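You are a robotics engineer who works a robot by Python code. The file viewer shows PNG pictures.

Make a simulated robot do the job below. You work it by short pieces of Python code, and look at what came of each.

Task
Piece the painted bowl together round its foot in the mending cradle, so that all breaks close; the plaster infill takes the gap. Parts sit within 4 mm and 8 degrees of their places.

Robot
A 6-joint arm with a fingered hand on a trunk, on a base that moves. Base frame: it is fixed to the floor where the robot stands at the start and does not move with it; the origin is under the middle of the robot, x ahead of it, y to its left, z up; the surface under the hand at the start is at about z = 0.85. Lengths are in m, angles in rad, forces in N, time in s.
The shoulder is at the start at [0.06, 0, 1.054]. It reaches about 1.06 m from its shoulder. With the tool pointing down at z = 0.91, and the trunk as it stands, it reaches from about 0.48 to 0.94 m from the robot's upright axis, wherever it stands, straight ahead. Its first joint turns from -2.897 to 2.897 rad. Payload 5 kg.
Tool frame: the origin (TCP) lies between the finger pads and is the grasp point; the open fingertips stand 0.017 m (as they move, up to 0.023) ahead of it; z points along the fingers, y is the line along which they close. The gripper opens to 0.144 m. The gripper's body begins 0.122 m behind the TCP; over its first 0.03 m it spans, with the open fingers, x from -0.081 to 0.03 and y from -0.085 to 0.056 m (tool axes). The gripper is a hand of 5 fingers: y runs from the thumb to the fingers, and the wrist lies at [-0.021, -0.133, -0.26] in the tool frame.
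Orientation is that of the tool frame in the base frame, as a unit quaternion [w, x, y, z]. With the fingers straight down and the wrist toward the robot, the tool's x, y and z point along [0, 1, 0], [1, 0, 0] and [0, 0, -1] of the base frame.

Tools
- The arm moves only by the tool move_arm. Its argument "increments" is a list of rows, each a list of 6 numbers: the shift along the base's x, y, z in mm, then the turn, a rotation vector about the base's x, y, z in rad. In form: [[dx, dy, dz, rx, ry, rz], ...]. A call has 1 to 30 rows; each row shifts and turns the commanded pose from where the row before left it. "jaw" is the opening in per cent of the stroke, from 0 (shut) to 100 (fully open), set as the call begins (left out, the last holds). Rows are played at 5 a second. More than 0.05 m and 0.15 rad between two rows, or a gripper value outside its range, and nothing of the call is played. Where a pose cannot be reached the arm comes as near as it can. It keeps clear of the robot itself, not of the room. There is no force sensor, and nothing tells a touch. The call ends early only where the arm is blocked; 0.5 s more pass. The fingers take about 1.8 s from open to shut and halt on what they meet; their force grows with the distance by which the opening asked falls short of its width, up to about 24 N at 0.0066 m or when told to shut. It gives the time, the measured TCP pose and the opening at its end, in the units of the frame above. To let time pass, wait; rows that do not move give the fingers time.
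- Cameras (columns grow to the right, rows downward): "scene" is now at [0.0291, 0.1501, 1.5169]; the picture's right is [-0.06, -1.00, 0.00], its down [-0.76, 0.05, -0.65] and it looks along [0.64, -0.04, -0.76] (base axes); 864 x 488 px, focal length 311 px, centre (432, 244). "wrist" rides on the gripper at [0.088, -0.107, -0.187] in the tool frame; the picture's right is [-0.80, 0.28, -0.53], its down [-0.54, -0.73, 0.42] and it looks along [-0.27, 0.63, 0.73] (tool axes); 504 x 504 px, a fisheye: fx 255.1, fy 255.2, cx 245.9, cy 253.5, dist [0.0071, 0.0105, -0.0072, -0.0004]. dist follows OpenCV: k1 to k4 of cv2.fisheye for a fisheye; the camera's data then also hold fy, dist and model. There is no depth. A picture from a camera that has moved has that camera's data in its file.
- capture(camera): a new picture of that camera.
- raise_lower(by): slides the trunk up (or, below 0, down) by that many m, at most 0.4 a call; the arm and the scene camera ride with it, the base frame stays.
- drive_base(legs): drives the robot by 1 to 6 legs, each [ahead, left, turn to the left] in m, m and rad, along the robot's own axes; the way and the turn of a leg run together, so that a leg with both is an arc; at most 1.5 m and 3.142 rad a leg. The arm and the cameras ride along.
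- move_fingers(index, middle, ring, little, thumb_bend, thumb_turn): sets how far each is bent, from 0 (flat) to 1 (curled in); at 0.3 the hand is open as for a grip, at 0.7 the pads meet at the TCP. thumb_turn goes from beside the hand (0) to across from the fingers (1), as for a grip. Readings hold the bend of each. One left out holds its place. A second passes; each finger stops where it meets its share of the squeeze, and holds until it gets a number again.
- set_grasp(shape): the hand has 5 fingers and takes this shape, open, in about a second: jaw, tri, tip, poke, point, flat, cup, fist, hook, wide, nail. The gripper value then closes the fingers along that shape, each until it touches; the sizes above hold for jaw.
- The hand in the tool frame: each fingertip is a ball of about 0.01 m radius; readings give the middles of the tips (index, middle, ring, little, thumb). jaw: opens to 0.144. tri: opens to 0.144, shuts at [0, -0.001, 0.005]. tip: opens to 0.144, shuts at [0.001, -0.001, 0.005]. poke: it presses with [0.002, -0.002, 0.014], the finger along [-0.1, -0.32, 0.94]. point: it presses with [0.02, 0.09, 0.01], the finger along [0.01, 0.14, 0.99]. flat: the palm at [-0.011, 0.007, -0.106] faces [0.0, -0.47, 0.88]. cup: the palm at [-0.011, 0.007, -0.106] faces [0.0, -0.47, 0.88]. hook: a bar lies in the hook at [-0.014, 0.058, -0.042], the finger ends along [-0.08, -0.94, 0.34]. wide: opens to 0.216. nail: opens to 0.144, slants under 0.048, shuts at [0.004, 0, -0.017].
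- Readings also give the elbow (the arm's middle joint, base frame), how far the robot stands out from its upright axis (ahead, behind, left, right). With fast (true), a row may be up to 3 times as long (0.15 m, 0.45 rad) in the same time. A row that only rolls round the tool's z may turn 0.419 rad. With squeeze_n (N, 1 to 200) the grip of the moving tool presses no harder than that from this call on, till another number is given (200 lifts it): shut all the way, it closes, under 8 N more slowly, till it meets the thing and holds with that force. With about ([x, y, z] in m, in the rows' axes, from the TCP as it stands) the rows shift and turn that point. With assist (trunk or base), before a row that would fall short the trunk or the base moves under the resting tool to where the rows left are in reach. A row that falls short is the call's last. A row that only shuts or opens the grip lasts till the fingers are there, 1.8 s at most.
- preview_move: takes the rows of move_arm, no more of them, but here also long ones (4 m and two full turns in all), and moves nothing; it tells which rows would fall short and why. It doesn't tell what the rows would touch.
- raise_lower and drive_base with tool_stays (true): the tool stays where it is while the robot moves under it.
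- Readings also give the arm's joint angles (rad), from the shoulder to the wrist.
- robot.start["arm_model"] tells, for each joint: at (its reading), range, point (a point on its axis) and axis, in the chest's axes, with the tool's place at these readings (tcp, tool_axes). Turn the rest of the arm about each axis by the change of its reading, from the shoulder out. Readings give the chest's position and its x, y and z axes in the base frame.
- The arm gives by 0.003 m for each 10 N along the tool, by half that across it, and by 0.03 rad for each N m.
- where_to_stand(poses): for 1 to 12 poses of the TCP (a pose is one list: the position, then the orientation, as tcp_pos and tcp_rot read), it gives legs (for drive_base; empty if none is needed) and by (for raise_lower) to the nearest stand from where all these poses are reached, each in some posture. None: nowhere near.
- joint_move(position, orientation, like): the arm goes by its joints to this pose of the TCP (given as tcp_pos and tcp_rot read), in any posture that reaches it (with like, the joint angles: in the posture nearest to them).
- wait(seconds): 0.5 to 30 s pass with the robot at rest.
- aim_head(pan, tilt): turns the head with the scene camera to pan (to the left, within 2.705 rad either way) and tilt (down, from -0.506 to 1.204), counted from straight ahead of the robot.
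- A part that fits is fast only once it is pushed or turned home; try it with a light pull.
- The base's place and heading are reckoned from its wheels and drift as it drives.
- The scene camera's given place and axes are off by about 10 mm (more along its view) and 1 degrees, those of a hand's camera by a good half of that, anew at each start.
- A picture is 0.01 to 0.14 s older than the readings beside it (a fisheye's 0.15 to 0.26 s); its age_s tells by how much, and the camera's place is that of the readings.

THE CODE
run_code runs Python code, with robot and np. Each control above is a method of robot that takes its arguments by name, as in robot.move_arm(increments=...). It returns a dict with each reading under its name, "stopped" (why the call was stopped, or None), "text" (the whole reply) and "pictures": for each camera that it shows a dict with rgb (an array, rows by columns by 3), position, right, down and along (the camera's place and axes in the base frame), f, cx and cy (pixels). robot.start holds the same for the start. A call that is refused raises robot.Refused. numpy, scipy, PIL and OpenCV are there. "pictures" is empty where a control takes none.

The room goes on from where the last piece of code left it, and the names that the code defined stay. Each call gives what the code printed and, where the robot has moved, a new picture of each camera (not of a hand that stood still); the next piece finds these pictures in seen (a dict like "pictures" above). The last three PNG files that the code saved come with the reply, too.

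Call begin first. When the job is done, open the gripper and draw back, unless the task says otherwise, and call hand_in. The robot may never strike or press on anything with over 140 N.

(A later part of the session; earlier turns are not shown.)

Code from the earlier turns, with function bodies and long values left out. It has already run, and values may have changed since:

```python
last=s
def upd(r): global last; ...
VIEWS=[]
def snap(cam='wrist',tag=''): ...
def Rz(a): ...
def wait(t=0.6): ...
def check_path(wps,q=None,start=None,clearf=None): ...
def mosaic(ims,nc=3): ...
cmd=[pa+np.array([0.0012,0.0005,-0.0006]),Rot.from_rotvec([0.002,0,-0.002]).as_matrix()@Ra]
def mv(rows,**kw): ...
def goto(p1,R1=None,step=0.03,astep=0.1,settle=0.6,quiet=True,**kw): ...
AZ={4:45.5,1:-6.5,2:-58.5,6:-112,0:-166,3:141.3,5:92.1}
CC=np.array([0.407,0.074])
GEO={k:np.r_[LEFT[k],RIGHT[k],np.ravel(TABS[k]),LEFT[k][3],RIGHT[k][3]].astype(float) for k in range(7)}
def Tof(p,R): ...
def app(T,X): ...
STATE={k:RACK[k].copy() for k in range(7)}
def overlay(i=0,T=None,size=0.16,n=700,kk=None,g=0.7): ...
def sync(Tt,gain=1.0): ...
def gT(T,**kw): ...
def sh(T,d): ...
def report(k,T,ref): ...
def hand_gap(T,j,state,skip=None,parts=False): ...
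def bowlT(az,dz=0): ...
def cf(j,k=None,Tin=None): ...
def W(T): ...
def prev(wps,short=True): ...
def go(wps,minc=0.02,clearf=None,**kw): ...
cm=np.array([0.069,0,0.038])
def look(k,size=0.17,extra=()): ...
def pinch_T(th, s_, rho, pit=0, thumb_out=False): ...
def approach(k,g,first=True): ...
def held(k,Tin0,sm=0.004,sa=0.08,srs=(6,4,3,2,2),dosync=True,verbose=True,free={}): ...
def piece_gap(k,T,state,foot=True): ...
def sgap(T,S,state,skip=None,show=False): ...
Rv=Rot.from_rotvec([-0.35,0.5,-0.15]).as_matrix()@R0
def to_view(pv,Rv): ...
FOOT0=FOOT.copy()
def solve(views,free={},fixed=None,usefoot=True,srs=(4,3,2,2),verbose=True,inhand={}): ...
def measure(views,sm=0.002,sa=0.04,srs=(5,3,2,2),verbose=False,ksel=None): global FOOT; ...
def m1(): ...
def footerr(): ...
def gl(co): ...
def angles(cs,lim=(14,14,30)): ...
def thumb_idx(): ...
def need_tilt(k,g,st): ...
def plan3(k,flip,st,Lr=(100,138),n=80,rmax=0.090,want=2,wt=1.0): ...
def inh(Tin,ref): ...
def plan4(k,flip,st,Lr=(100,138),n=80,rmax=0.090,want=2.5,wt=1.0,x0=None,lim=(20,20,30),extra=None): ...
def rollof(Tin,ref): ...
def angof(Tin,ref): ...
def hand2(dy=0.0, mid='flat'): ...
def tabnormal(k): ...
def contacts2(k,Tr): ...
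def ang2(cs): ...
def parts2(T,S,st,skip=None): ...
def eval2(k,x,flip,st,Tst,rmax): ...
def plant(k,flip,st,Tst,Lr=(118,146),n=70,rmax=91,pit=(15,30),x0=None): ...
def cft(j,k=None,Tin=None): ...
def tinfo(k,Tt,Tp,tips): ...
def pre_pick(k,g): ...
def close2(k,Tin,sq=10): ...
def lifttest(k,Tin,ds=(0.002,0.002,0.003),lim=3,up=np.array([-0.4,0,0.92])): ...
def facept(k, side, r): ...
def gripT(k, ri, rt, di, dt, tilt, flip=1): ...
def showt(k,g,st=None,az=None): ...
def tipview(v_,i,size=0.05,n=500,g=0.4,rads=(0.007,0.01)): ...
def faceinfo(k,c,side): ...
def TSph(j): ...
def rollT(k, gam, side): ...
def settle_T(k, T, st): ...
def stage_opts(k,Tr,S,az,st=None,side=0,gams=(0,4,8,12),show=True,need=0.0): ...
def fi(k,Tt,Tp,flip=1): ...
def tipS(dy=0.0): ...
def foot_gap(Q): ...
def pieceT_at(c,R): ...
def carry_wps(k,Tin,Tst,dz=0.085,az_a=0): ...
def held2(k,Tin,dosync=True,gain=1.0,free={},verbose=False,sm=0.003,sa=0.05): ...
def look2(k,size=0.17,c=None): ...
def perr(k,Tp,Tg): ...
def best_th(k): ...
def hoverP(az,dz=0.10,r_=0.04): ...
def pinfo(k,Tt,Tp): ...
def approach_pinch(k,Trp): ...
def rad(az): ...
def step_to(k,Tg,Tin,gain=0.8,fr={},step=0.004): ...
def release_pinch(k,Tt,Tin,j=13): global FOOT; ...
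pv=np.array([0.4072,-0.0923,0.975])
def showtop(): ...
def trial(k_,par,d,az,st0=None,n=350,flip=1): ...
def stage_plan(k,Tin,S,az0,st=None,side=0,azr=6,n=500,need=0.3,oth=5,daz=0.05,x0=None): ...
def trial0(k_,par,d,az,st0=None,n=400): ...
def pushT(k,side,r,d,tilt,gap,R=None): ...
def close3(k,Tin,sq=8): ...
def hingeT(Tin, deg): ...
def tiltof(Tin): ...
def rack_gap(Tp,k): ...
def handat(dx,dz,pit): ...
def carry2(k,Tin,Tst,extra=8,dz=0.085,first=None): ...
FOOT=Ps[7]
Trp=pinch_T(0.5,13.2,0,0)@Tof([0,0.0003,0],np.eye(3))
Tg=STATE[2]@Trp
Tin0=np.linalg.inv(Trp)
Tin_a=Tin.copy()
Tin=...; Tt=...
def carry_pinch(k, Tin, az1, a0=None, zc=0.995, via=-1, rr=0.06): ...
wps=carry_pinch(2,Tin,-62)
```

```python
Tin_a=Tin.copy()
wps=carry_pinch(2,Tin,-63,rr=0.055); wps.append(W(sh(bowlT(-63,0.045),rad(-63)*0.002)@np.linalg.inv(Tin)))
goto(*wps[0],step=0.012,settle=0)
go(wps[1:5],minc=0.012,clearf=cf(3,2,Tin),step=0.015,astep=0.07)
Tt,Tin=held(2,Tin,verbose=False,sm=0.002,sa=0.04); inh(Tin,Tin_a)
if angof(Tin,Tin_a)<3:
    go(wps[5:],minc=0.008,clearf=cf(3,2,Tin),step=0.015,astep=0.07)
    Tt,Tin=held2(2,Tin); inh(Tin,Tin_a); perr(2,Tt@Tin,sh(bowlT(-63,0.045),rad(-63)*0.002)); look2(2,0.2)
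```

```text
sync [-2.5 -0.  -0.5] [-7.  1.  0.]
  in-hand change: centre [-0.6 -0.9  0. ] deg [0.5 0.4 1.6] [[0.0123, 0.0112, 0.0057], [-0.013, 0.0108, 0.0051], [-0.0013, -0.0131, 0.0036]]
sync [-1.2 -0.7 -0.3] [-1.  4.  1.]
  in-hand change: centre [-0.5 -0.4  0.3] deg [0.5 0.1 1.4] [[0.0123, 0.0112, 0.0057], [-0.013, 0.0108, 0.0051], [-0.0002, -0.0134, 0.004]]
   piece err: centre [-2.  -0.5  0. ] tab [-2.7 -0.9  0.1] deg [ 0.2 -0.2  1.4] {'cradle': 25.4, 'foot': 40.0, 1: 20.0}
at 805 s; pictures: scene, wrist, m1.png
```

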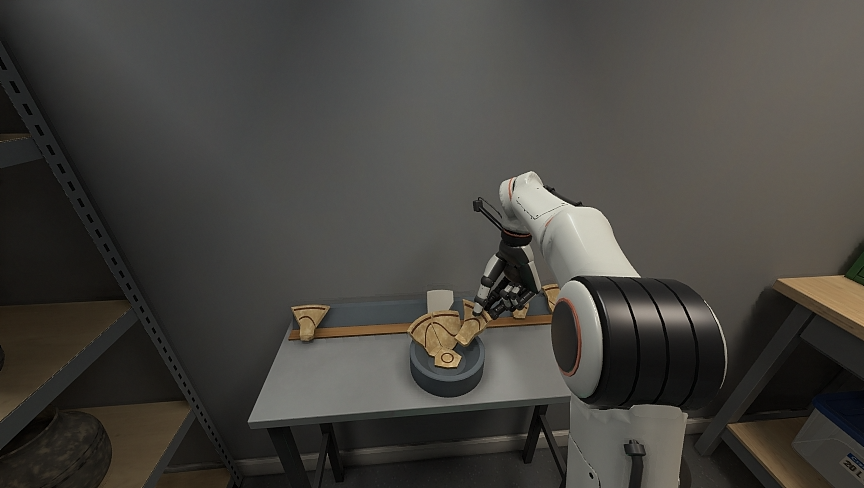

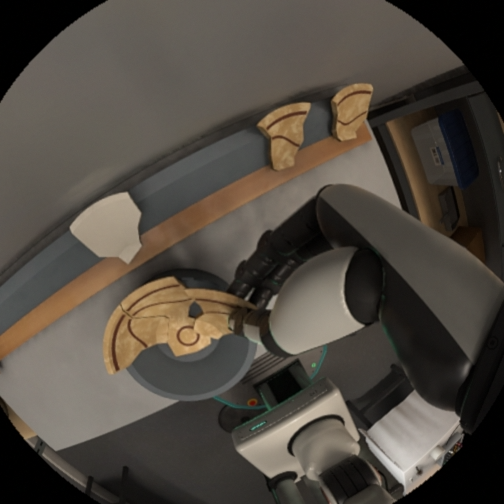

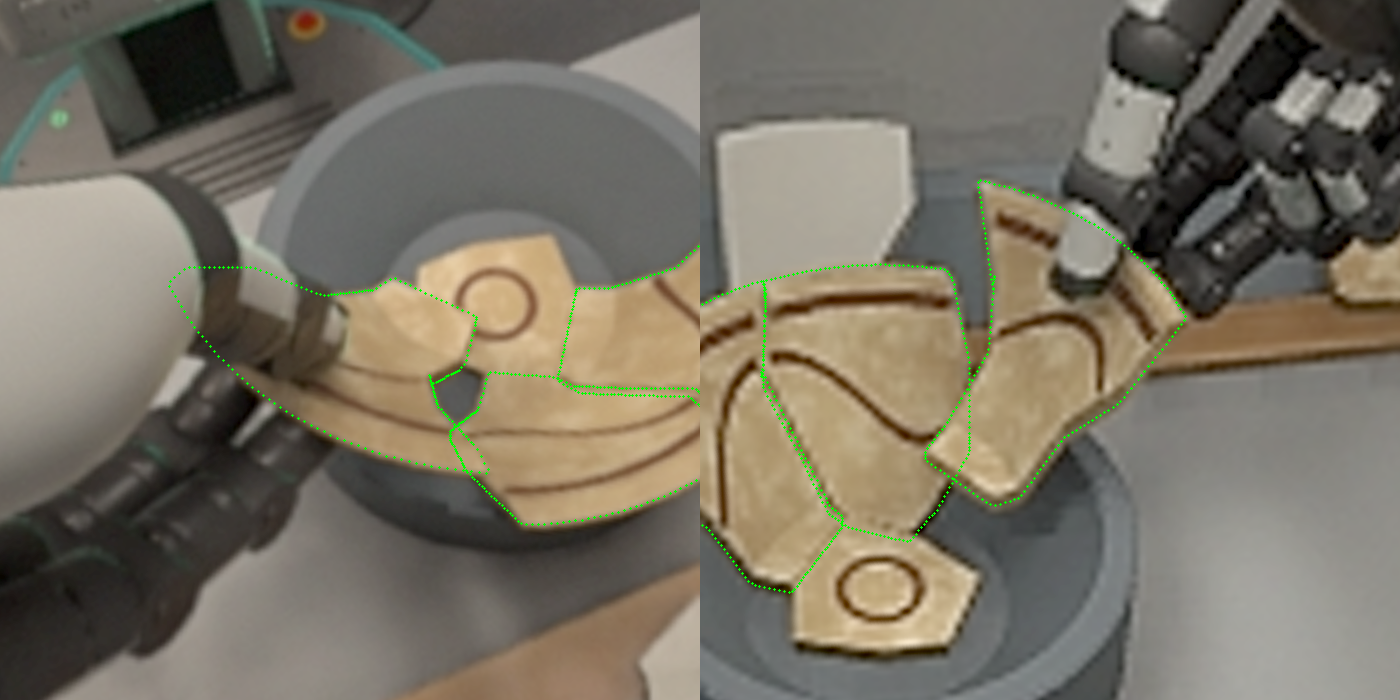

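```python
fr={1:(STATE[1],0.0007,0.01),7:(FOOT,0.0007,0.015)}
for azo,dz,ro in ((-4,0.024,0.0025),(-3.6,0.012,0.0025),(-3.3,0.0075,0.0025),(-3.2,0.0048,0.0025)):
    az=AZ[2]+azo; Tt,Tin=step_to(2,sh(bowlT(az,dz),rad(az)*ro),Tin,fr=fr,step=0.005)
look2(2,0.18)
```

```text
sync [-0.4 -0.8  0.7] [  2. -10.  -1.]
   piece err: centre [-0.3 -0.9  0.7] tab [ 0.5 -0.8  0.4] deg [-0.2 -0.7 -0.6] {'cradle': 12.4, 'foot': 19.3, 1: 7.3, 4: 20.0}
  in-hand change: centre [ 0.1 -0.2  0.1] deg [-0.  -0.3 -0.5] [[0.0123, 0.0112, 0.0057], [-0.013, 0.0108, 0.0051], [-0.0002, -0.0134, 0.004]]
  k1 moved [-0.1 -0.1  0.1]     foot [-0.5 -1.1]
sync [ 1.2  0.3 -0. ] [-3. -2. -8.]
   piece err: centre [1.4 0.2 0. ] tab [ 1.7  0.  -0.3] deg [-0.4 -0.1 -0.4] {'cradle': 4.4, 'foot': 7.0, 1: 0.7, 4: 20.0}
  in-hand change: centre [ 0.2 -0.1  0.1] deg [-0.2 -0.2  0.1] [[0.0123, 0.0112, 0.0057], [-0.013, 0.0108, 0.0051], [-0.0002, -0.0134, 0.004]]
  k1 moved [-0.  -0.   0.1]     foot [-0.6 -1.1]
sync [ 0.3  0.5 -0. ] [1. 7. 6.]
   piece err: centre [0.1 0.5 0.1] tab [-0.4  0.5  0.4] deg [0.2 0.4 0.4] {'cradle': 3.1, 'foot': 3.0, 1: 1.6, 4: 20.0}
  in-hand change: centre [-0.   0.1  0. ] deg [0.1 0.1 0. ] [[0.0123, 0.0112, 0.0057], [-0.013, 0.0108, 0.0051], [-0.0002, -0.0134, 0.004]]
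  k1 moved [-0.1 -0.1  0.1]     foot [-0.6 -1.2]
sync [ 0.5  0.2 -0. ] [ 1. -0. -3.]
   piece err: centre [ 0.7  0.3 -0. ] tab [0.6 0.3 0.1] deg [0.2 0.  0.1] {'cradle': 0.9, 'foot': 1.3, 1: 0.8, 4: 20.0}
  in-hand change: centre [ 0.   0.1 -0. ] deg [-0.   0.1  0.3] [[0.0123, 0.0112, 0.0057], [-0.013, 0.0108, 0.0051], [-0.0002, -0.0134, 0.004]]
  k1 moved [-0.1 -0.   0.1]     foot [-0.6 -1.1]
at 811 s; pictures: scene, wrist, m1.png
```

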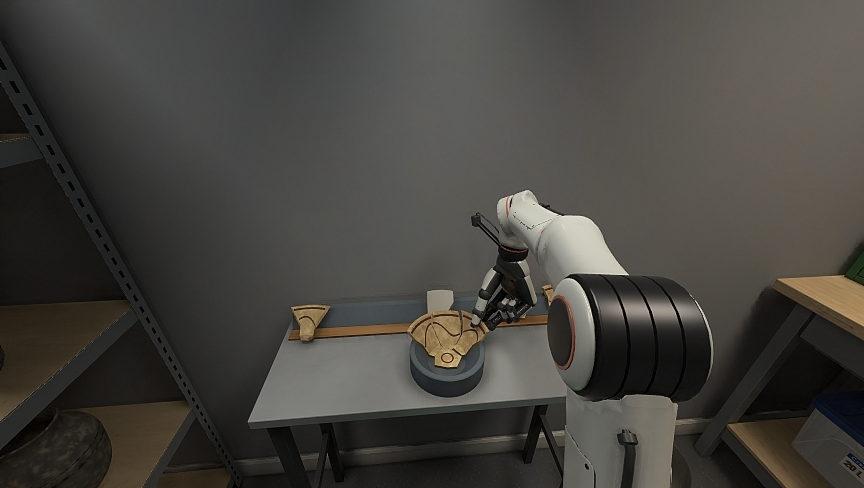

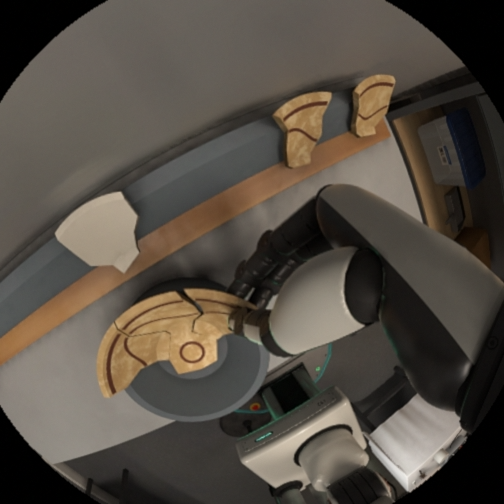

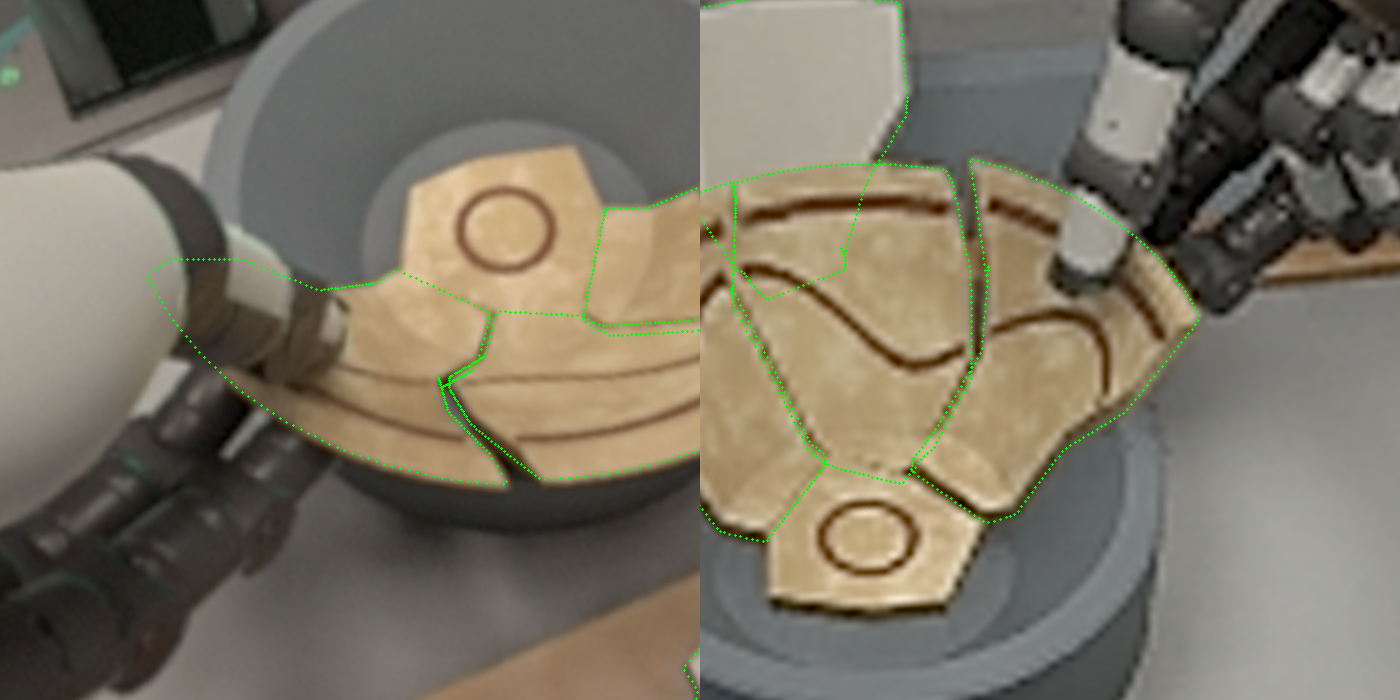

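```python
for azo,dz,ro in ((-2.9,0.003,0.0017),(-2.4,0.0016,0.0009),(-1.8,0.0007,0.0003),(-1.1,0.0005,0.0001)):
    az=AZ[2]+azo; Tt,Tin=step_to(2,sh(bowlT(az,dz),rad(az)*ro),Tin,fr=fr,step=0.003)
look2(2,0.16)
```

```text
sync [-0.4  0.9  0.4] [1. 1. 5.]
   piece err: centre [-0.3  1.3  0.6] tab [0.2 1.6 0.7] deg [ 0.6 -0.9  0.2] {'cradle': 1.7, 'foot': -0.6, 1: 0.1, 4: 20.0}
  in-hand change: centre [-0.2  0.4  0.2] deg [ 1.   0.  -0.1] [[0.0132, 0.01, 0.0051], [-0.013, 0.0116, 0.0061], [-0.0002, -0.0134, 0.004]]
  k1 moved [-0.3 -0.  -0.1]     foot [-1.2 -0.9]
sync [-1.1 -0.6  0.2] [ 2. -5. -5.]
   piece err: centre [-0.4 -0.   0.3] tab [0.1 0.6 0.6] deg [ 0.7 -0.5 -0.3] {'cradle': 0.4, 'foot': -0.5, 1: 0.3, 4: 20.0}
  in-hand change: centre [-0.1  0.6  0.1] deg [ 0.5  0.4 -0. ] [[0.0132, 0.01, 0.0051], [-0.013, 0.0116, 0.0061], [-0.0002, -0.0134, 0.004]]
  k1 moved [-0.4 -0.  -0.1]     foot [-1.2 -0.9]
sync [ 0.3 -0.6  0.1] [5. 1. 2.]
   piece err: centre [-0.2 -0.3  0.6] tab [-0.6  0.6  1.6] deg [1.4 0.5 0.2] {'cradle': 0.3, 'foot': -1.1, 1: 0.2, 4: 20.0}
  in-hand change: centre [-0.4 -0.2  0.4] deg [0.2 1.2 0.1] [[0.0132, 0.01, 0.0051], [-0.013, 0.0116, 0.0061], [-0.0002, -0.0134, 0.004]]
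  k1 moved [-0.5 -0.1 -0.2]     foot [-1.8 -0.7]
sync [-0.5  0.1 -0.7] [-2.  3.  0.]
   piece err: centre [-0.7  0.1 -0.4] tab [-1.1  0.2 -0.1] deg [0.1 0.5 0.1] {'cradle': 0.2, 'foot': -1.1, 1: -0.4, 4: 20.0}
  in-hand change: centre [-0.1 -0.   0.3] deg [-0.1  0.4  0.1] [[0.0132, 0.01, 0.0051], [-0.013, 0.0116, 0.0061], [-0.0002, -0.0134, 0.004]]
  k1 moved [-0.5 -0.1 -0.2]     foot [-2.2 -0.5]
at 816 s; pictures: scene, wrist, m1.png
```

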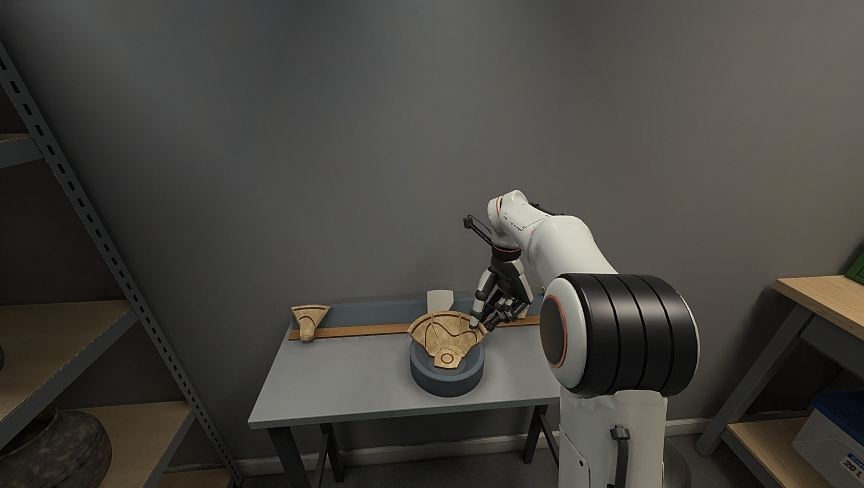

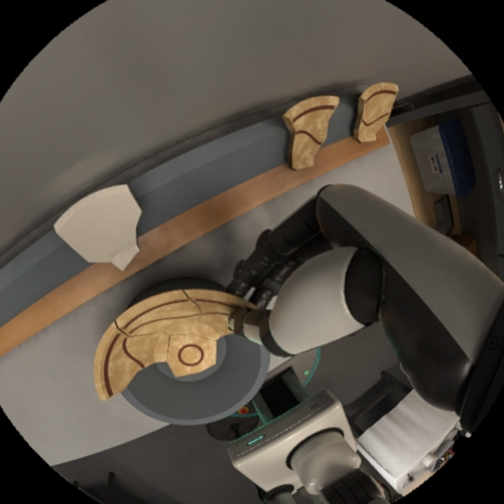

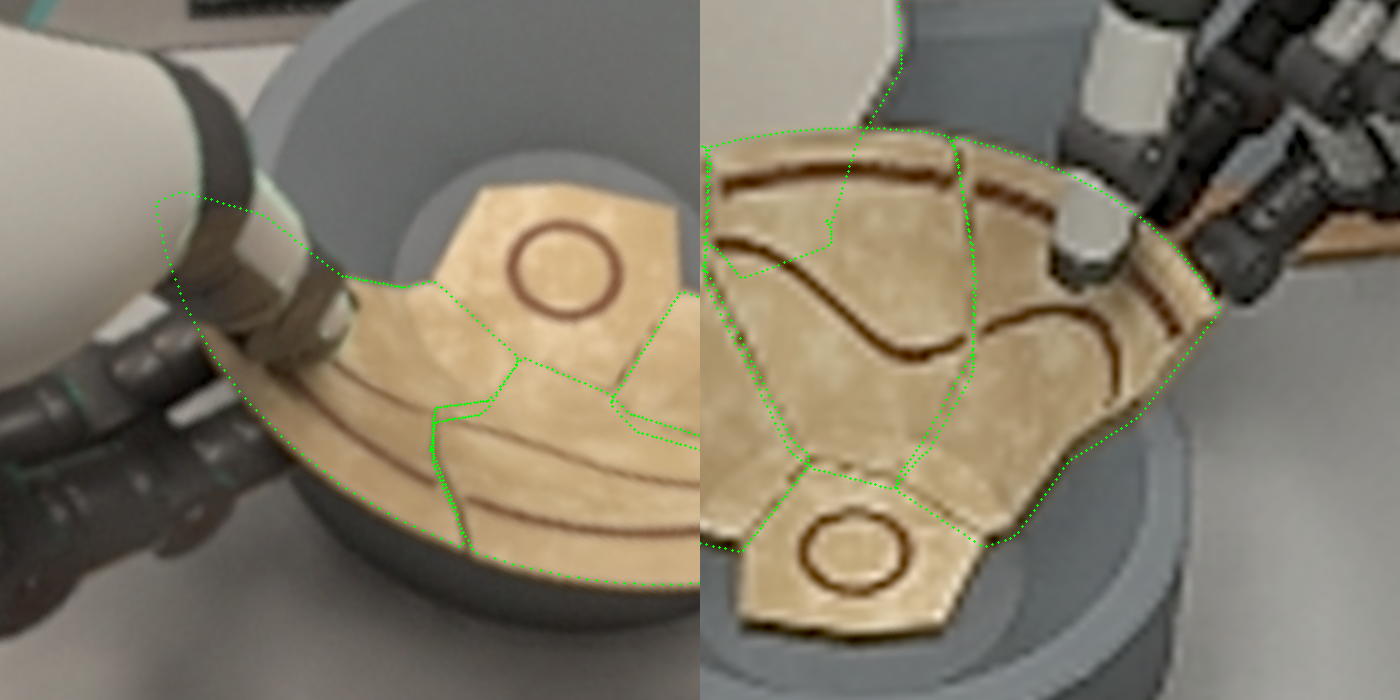

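```python
FOOT=held2.Ps[7]; fr={1:(STATE[1],0.001,0.015),7:(FOOT,0.0007,0.015),4:(STATE[4],0.0007,0.01)}
for azo,dz,ro in ((-0.6,0.0006,0.0004),(-0.1,0.0005,0.0003)):
    az=AZ[2]+azo; Tt,Tin=step_to(2,sh(bowlT(az,dz),rad(az)*ro),Tin,fr=fr,step=0.003)
look2(2,0.16)
```

```text
sync [ 0.2 -0.8  0.2] [-1. -1.  2.]
   piece err: centre [-0.2 -0.7  1.1] tab [-1.7 -0.7  2. ] deg [0.2 1.8 0.4] {'cradle': 0.3, 'foot': 1.3, 1: 0.2, 4: 20.0}
  in-hand change: centre [-0.3 -0.3  0.9] deg [-1.5  1.2  0.3] [[0.0132, 0.01, 0.0051], [-0.0123, 0.0111, 0.0053], [-0.0002, -0.0134, 0.004]]
  k1 moved [-0.3 -0.2 -0.4]     foot [-2.1 -0.6]  k4 moved [ 0.3 -0.2 -0.3]
sync [-0.   0.6  0.2] [-4. -2. -1.]
   piece err: centre [-0.4  0.1 -0.1] tab [-1.  -0.1  0.1] deg [-0.   0.5  0.4] {'cradle': 0.2, 'foot': 1.1, 1: -1.1, 4: 20.0}
  in-hand change: centre [ 0.1 -0.5 -0.1] deg [-0.4  0.5  0.5] [[0.0132, 0.0111, 0.0055], [-0.0123, 0.0111, 0.0053], [-0.0002, -0.0134, 0.004]]
  k1 moved [-0.3 -0.1 -0.3]     foot [-2.1 -0.6]  k4 moved [ 0.3 -0.3 -0.3]
at 818 s; pictures: scene, wrist, m1.png
```

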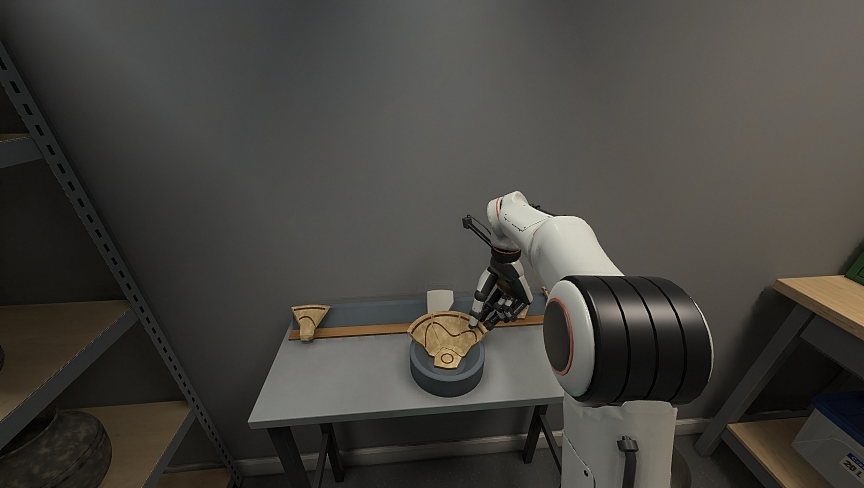

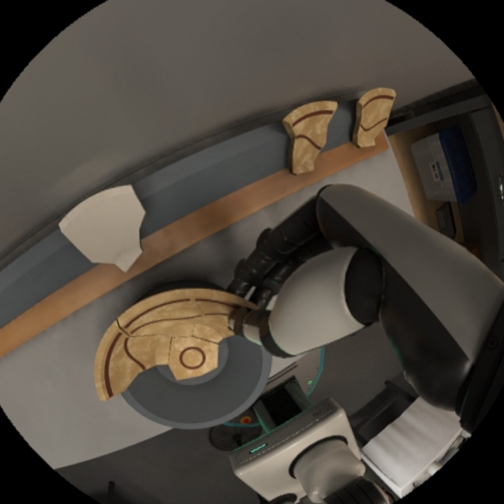

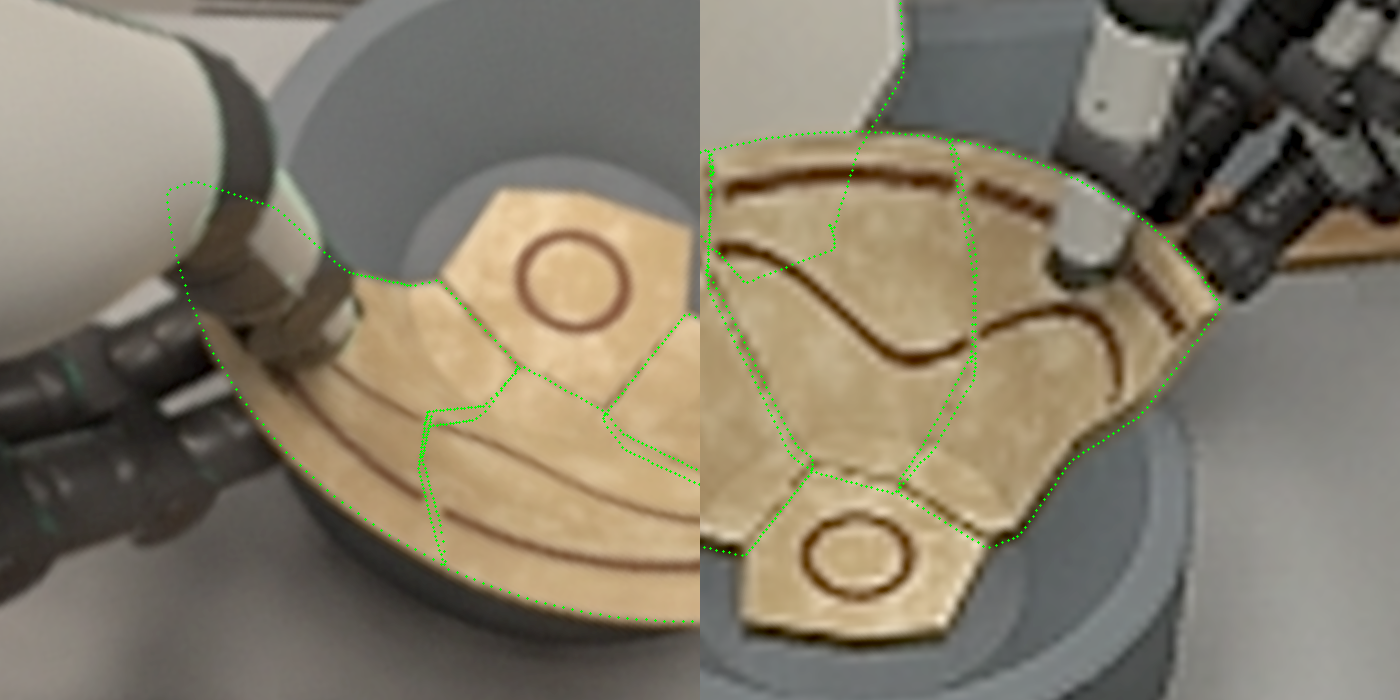

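```python
release_pinch(2,Tt,Tin)
print(pv,Rv)
to_view(pv,Rv); v=snap(); vs=snap('scene'); Tl=measure([v,vs]); sync(Tl[0]); showtop()
```

```text
['idx gap 20.3 s 9.3', 'mid gap 19.2 s 10.7', 'th gap 16.0 s 9.6']
k 2 heel shift [-0.4 -0.   0.1] turn deg [-0.2  0.2  0.1] rim [ 0.4596 -0.0111  0.9395] minz 0.8706
[ 0.4072 -0.0923  0.975 ] [[ 0.0557  0.8682 -0.4931]
 [ 0.9299 -0.225  -0.2911]
 [-0.3637 -0.4423 -0.8198]]
foot off mm [-2.2 -0.6] deg -0.7
 k 1 centre [-1.  -0.3 -0.2] heel [-1.5 -0.3  0.1] rim [-0.6 -0.3 -0.6] deg [-0.1  0.8 -0. ] max vertex 1.6
 k 4 centre [-1.1  0.2 -0.1] heel [-1.8  0.4  0.3] rim [-0.6  0.1 -0.7] deg [0.5 1.  0.3] max vertex 2.0
 k 2 centre [-0.6 -0.5  0.3] heel [-0.7 -1.3  0.4] rim [-0.4  0.1  0.1] deg [-1.   0.2  0.2] max vertex 1.6
sync [ 1.2  1.2 -0.3] [-3.  3. -1.]
at 828 s; pictures: scene, wrist, m1.png
```

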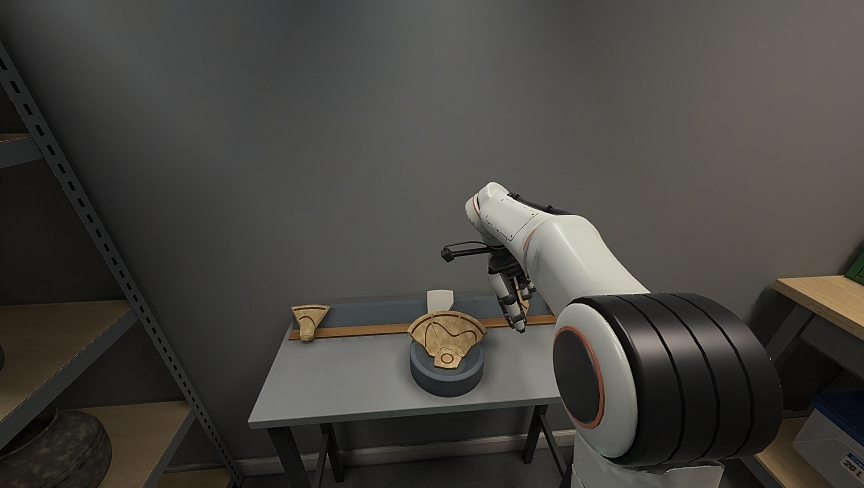

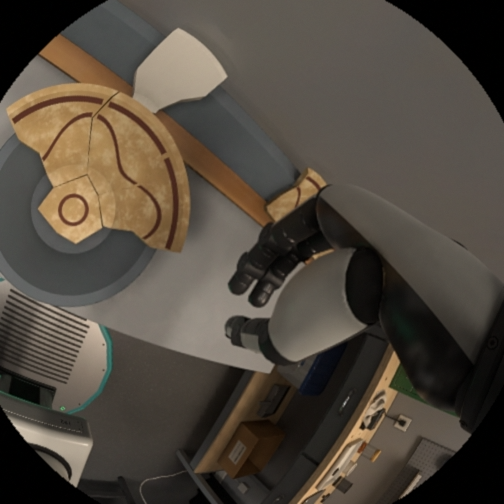

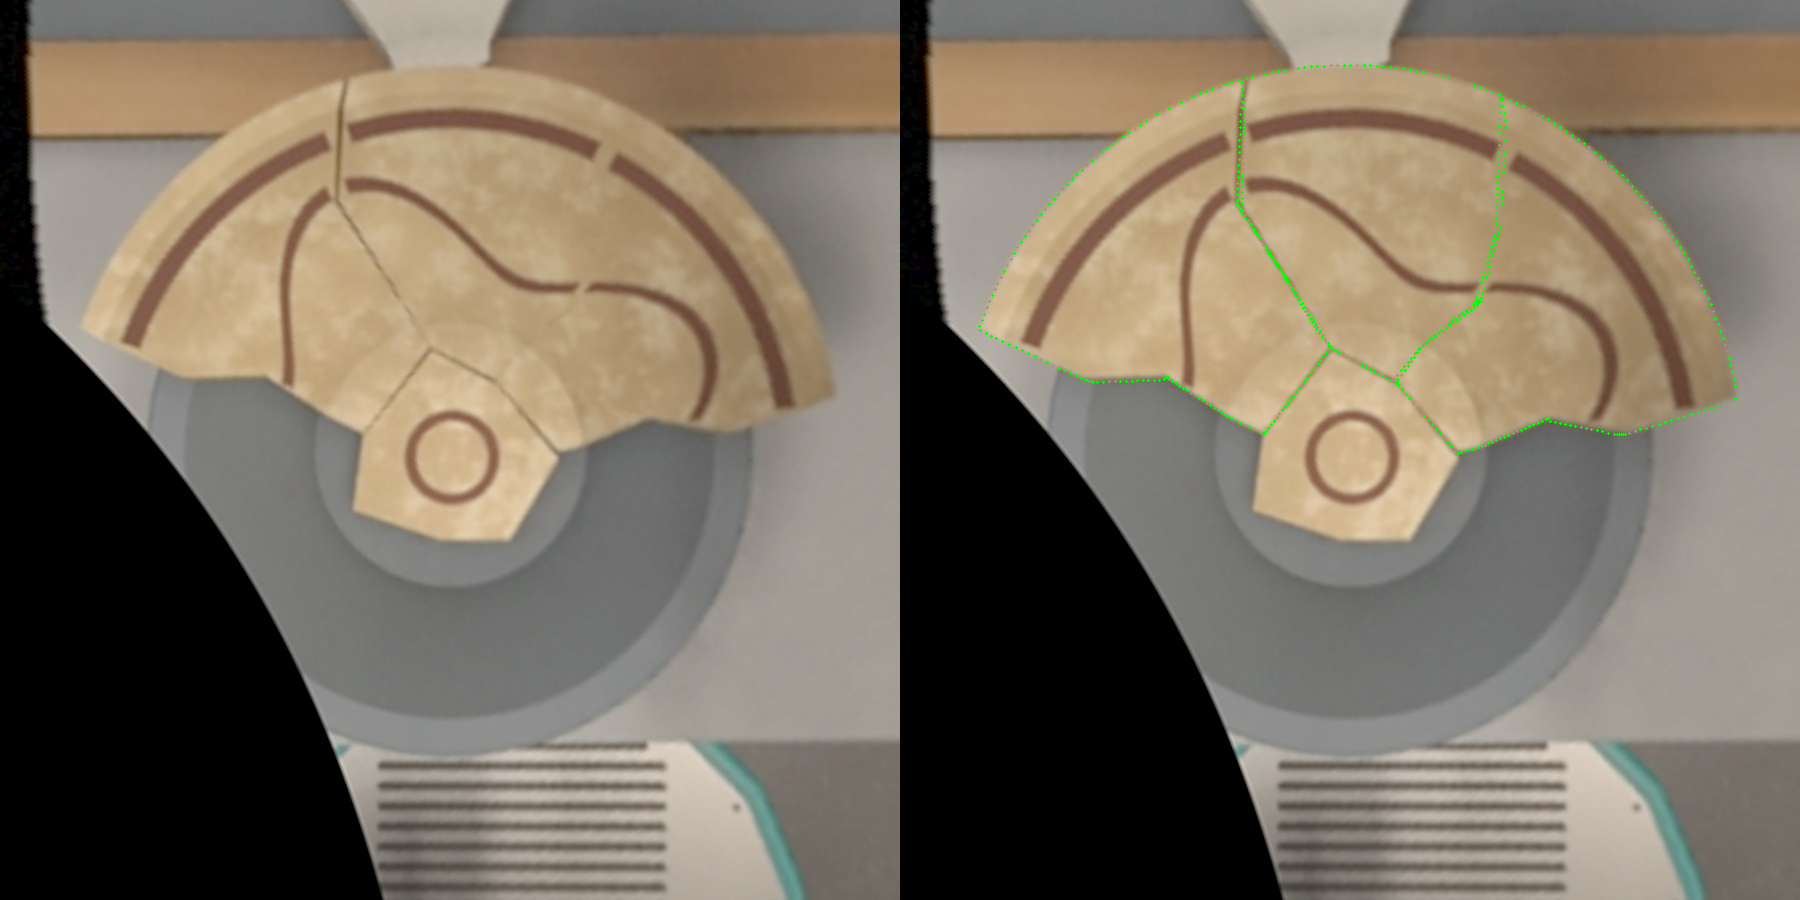

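```python
print(GEO[6]); print(GEO[5]); print(GEO[0]); print(GEO[3])
for par in ((82,74,7,3,30),(83,74,7.5,3.5,26),(84,72,7,3,30),(80,75,7,3,30)):
    g=trial(6,par,None,None)
g6=trial(6,(82,74,7,3,30),None,185,n=400)
```

```text
[ 25.      31.9607  25.9488  29.     -27.8309 -34.001  -26.096  -22.0312  33.4     12.9     28.75   -18.1     30.     -21.3312]
[ 30.1049  24.8423  18.1888  23.5    -18.1021 -24.8727 -17.8344 -20.0219  34.      16.25    30.      -8.1     24.7    -20.5219]
[ 24.8221  19.9441  27.7     32.     -24.0292 -18.1339 -25.5    -32.      31.25    12.1     26.25    -9.75    32.7    -32.5   ]
[ 28.5     35.0973  27.1373  21.486  -18.4956 -23.6895 -30.9578 -25.2406  23.3892  14.3957  34.8168 -14.3568  20.986  -24.0406]
6 (82, 74, 7, 3, 30) slid None A [12.  6.] hinge x 70 {'rack': -0.2, 5: 27.8}
6 (83, 74, 7.5, 3.5, 26) slid None A [13.  7.] hinge x 71 {'rack': -0.2, 5: 27.3}
6 (84, 72, 7, 3, 30) slid None A [17. 11.] hinge x 70 {'rack': 0.3, 5: 27.3}
6 (80, 75, 7, 3, 30) slid None A [8. 2.] hinge x 70 {'rack': -1.2, 5: 27.2}
6 (82, 74, 7, 3, 30) slid None A [12.  6.] hinge x 70 {'rack': -0.2, 5: 27.8}
   x [186.1   9.8  -4.7  -1.3  -0.    0. ] cost 6.0 com up 5.8 tab z 0.2 {'wall': 18.2, 'cradle': 0.3, 2: 28.5, 4: 22.5} foot 0.7 rest 1.2 az -172.8
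at 828 s; pictures: none, as the robot has not moved
```

```python
g=gripT(6,82.5,74,7,3,30); Tg=STATE[6]@g['Tr']; print(g['jc'],g['jo'],parts2(Tg,TSph(g['jc']),STATE,6),parts2(Tg,TSph(g['jo']),STATE,6)); sgap(Tg,TSph(g['jo']),STATE,6,True)
goto(cmd[0]+[0,-0.03,0.04]); upd(robot.set_grasp(shape='tip')); mv([[0]*6]*2,jaw=float(g['jo']),squeeze_n=200); wait(0.8)
back=-Tg[:3,2]; wps=[W(sh(Tg,back*0.08+[0,0,0.02])),W(sh(Tg,back*0.045))]
print(check_path(wps,start=cmd,clearf=cft(g['jo'])),prev(wps))
```

```text
45.11458497096761 52.11458497096761 {'rack': -0.1, 5: 31.1} {'rack': 0.1, 5: 27.8}
[(1, np.float64(0.1)), (0, np.float64(0.3)), (25, np.float64(7.5)), (32, np.float64(7.8)), (2, np.float64(15.8))]
{'clear': 0.0307, 'ikerr': 0.0, 'jump': 0.17, 'm5': 0.68, 'q': array([ 0.2836,  0.2218,  0.    ,  1.8218, -1.2167,  0.6774,  1.9265])} every row is in reach
at 833 s; pictures: scene, wrist
```

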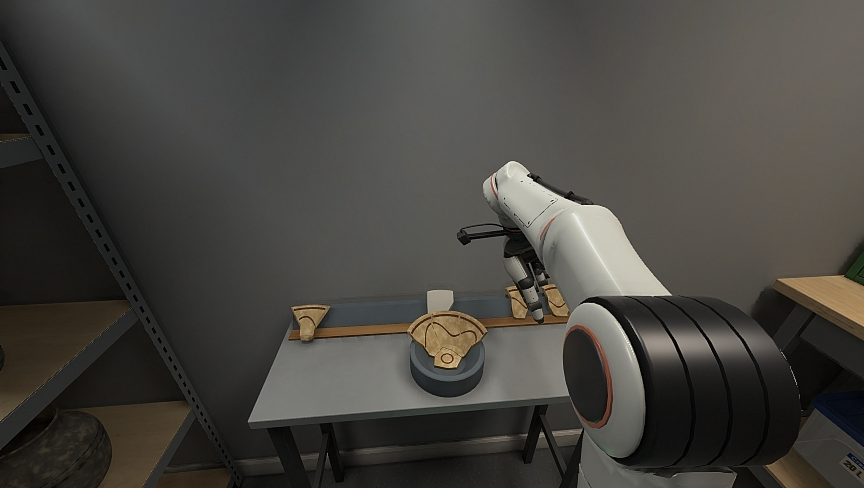

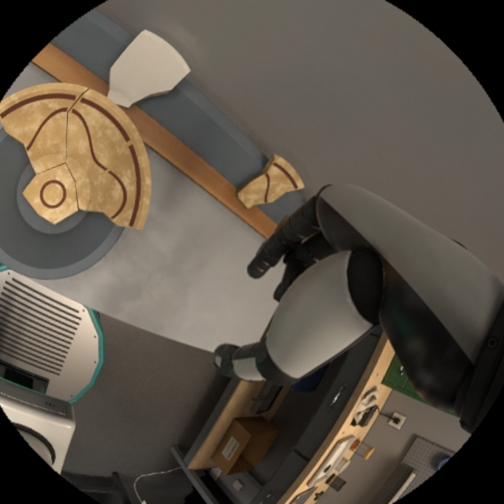

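```python
P=pre_pick(6,g); vs=snap('scene'); v=VIEWS[-2]; Tl,Ps=solve([v,vs],free={6:(P,0.002,0.03)},verbose=True); report(6,Ps[6],STATE[6]); look2(6,0.17)
```

```text
k 6 heel shift [0.1 0.9 0.6] turn deg [ 0.3 -0.4  0. ] rim [ 0.6088 -0.2784  0.932 ] minz 0.8624
sync [-1.4 -2.8  0.1] [-4. -2. -1.]
obs [(0, 5, 134, 0.6), (0, 6, 129, 0.3), (1, 1, 74, 0.4), (1, 2, 70, 0.4), (1, 4, 71, 0.4), (1, 7, 61, 0.3), (1, -1, 114, 0.2)]
cam corr [[-0.1, 0.6, -0.9, -0.3, 1.3, -0.2], [0.0, -0.0, 0.0, -0.3, 0.2, 0.3]]
piece 6 shift mm [-0.   0.1  0.2] turn deg [ 0. -0.  0.] sd [0.2 0.3 0.7 0.2 0.2 0.2]
k 6 heel shift [0.  1.  0.8] turn deg [ 0.3 -0.4  0. ] rim [ 0.6088 -0.2784  0.9322] minz 0.8625
at 840 s; pictures: scene, wrist, m1.png
```

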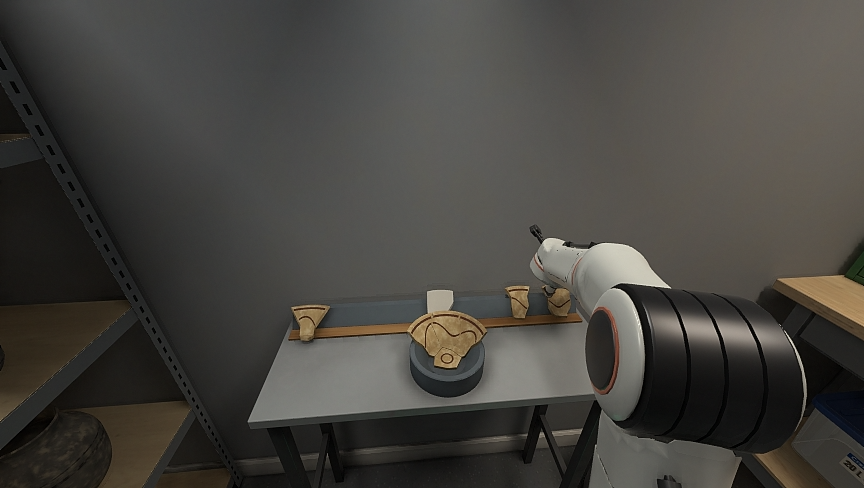

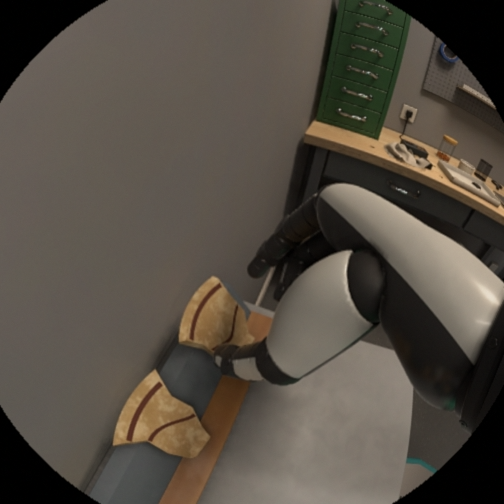

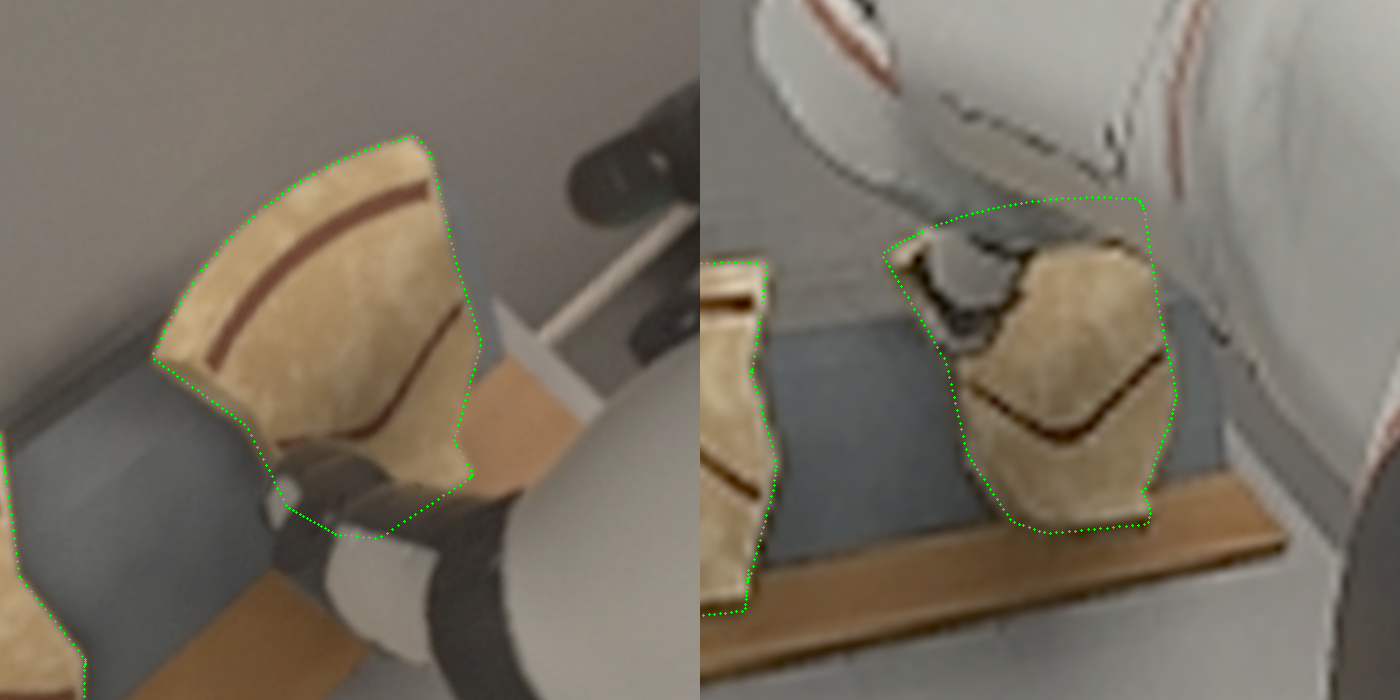

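```python
STATE[6]=sh(Ps[6],[0,0,-0.0003])
Tg=approach(6,g); v=snap(); Tl,Ps=solve([v],free={6:(STATE[6],0.0006,0.008)},verbose=False); report(6,Ps[6],STATE[6]); fi(6,Tl[0],Ps[6]); tinfo(6,Tl[0],Ps[6],last['fingertips']); Tin=np.linalg.inv(Tl[0])@Ps[6]
look(6)
```

```text
sync [1.4 0.7 0.1] [-0. -4. -2.]
sync [-0.3  0.3  0.8] [ 0. -2. -1.]
sync [-0.6 -0.3  0.2] [ 0. -2. -2.]
off (tool axes) [ 0.   0.4 -0.5]
sync [-0.2 -0.4  0.4] [ 4.  9. -1.]
k 6 heel shift [-0.1 -0.2 -0.1] turn deg [-0.1  0.2 -0.1] rim [ 0.6089 -0.2785  0.9316] minz 0.8622
   idx ['d 14.1 r 82.1 under top 5.6', 'd 13.6 r 83.3 under top 7.1'] th ['d 13.4 r 74.2 under top 3.3', 'd 12.7 r 82.8 under top 14.4']
   idx dist 13.6 at r 83.3 az -24.5 n(tool) [ 0.18 -0.98 -0.  ] h -8.9
   th dist 13.3 at r 80.1 az 26.5 n(tool) [0.42 0.9  0.11] h -6.8
at 845 s; pictures: scene, wrist, m1.png
```

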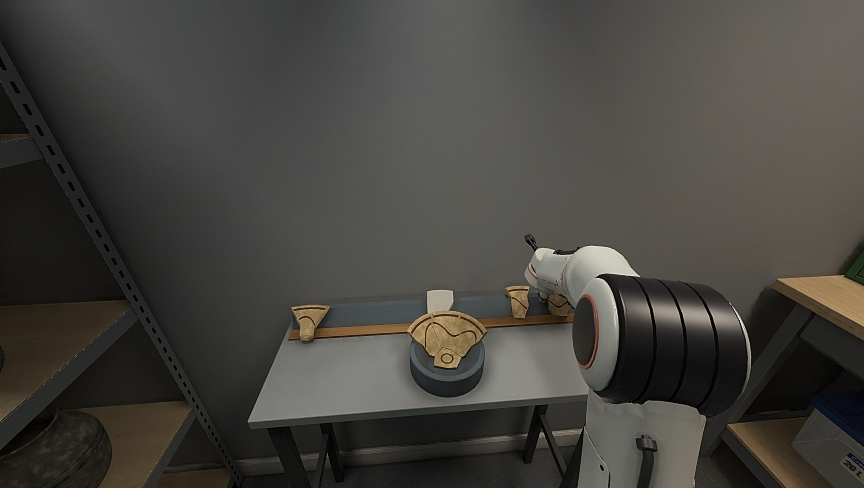

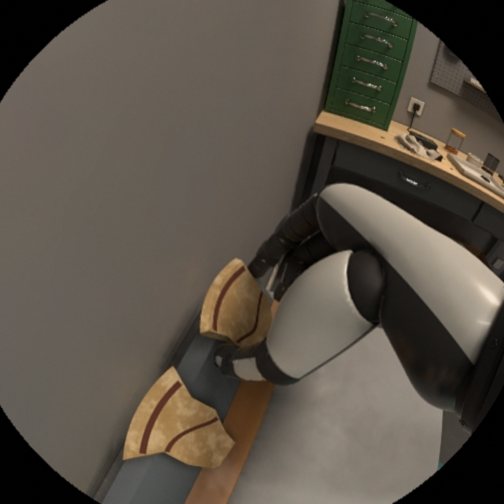

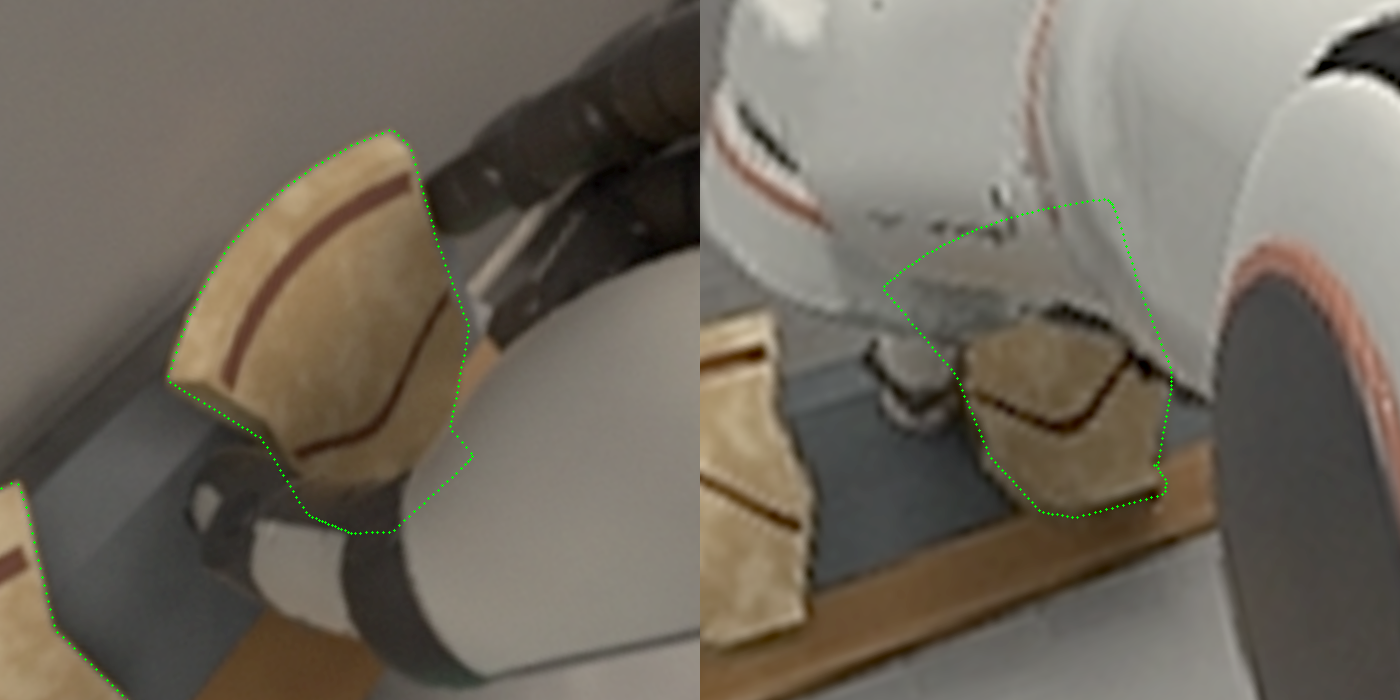

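```python
gT(Tg,step=0.003); Tin=np.linalg.inv(g['Tr'])
Tt,Tin=close3(6,Tin,8); print(last['gripper_width'])
Tt,Tin=lifttest(6,Tin); look(6)
```

```text
in-hand change: centre [-0.9  2.4 -1.2] deg [-1.7  3.3  0.5] [[-0.0005, 0.0403, 0.0045], [-0.012, -0.0051, -0.0778], [-0.0006, -0.0462, 0.0038]]
   idx ['d 10.2 r 80.0 under top 3.1', 'd 9.9 r 80.8 under top 4.1'] th ['d 8.1 r 73.9 under top 1.4', 'd 8.8 r 79.5 under top 8.6']
  in-hand change: centre [-0.9  2.4 -1.3] deg [-1.5  3.4 -0. ] [[0.0005, 0.039, 0.0067], [-0.0121, -0.0039, -0.083], [-0.0005, -0.0449, 0.0039]]
   idx ['d 8.8 r 82.1 under top 6.8', 'd 8.3 r 82.9 under top 7.8'] th ['d 6.8 r 73.7 under top 1.1', 'd 7.9 r 78.6 under top 7.3']
0.0611
  in-hand change: centre [ 0.6 -0.4 -0.1] deg [ 0.5 -0.8 -0.2] [[0.0001, 0.0398, 0.0057], [-0.0123, -0.0033, -0.0841], [-0.0005, -0.0449, 0.0039]]
  minz 0.8623 0.0609
  in-hand change: centre [ 0.3 -0.6 -0.6] deg [ 0.1 -0.5  0.4] [[0.0001, 0.0398, 0.0057], [-0.0123, -0.0033, -0.0841], [-0.0015, -0.045, 0.0039]]
  minz 0.8651 0.0594
  in-hand change: centre [ 0.3 -0.6 -0.6] deg [ 0.2 -0.5  0.5] [[0.0001, 0.0398, 0.0057], [-0.0123, -0.0033, -0.0841], [-0.0015, -0.045, 0.0039]]
  minz 0.8669 0.0594
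   idx dist 8.7 at r 81.7 az -24.9 n(tool) [ 0.17 -0.99  0.  ] h -5.7
   th dist 7.5 at r 73.0 az 27.4 n(tool) [-0.06  1.    0.04] h -2.7
at 855 s; pictures: scene, wrist, m1.png
```

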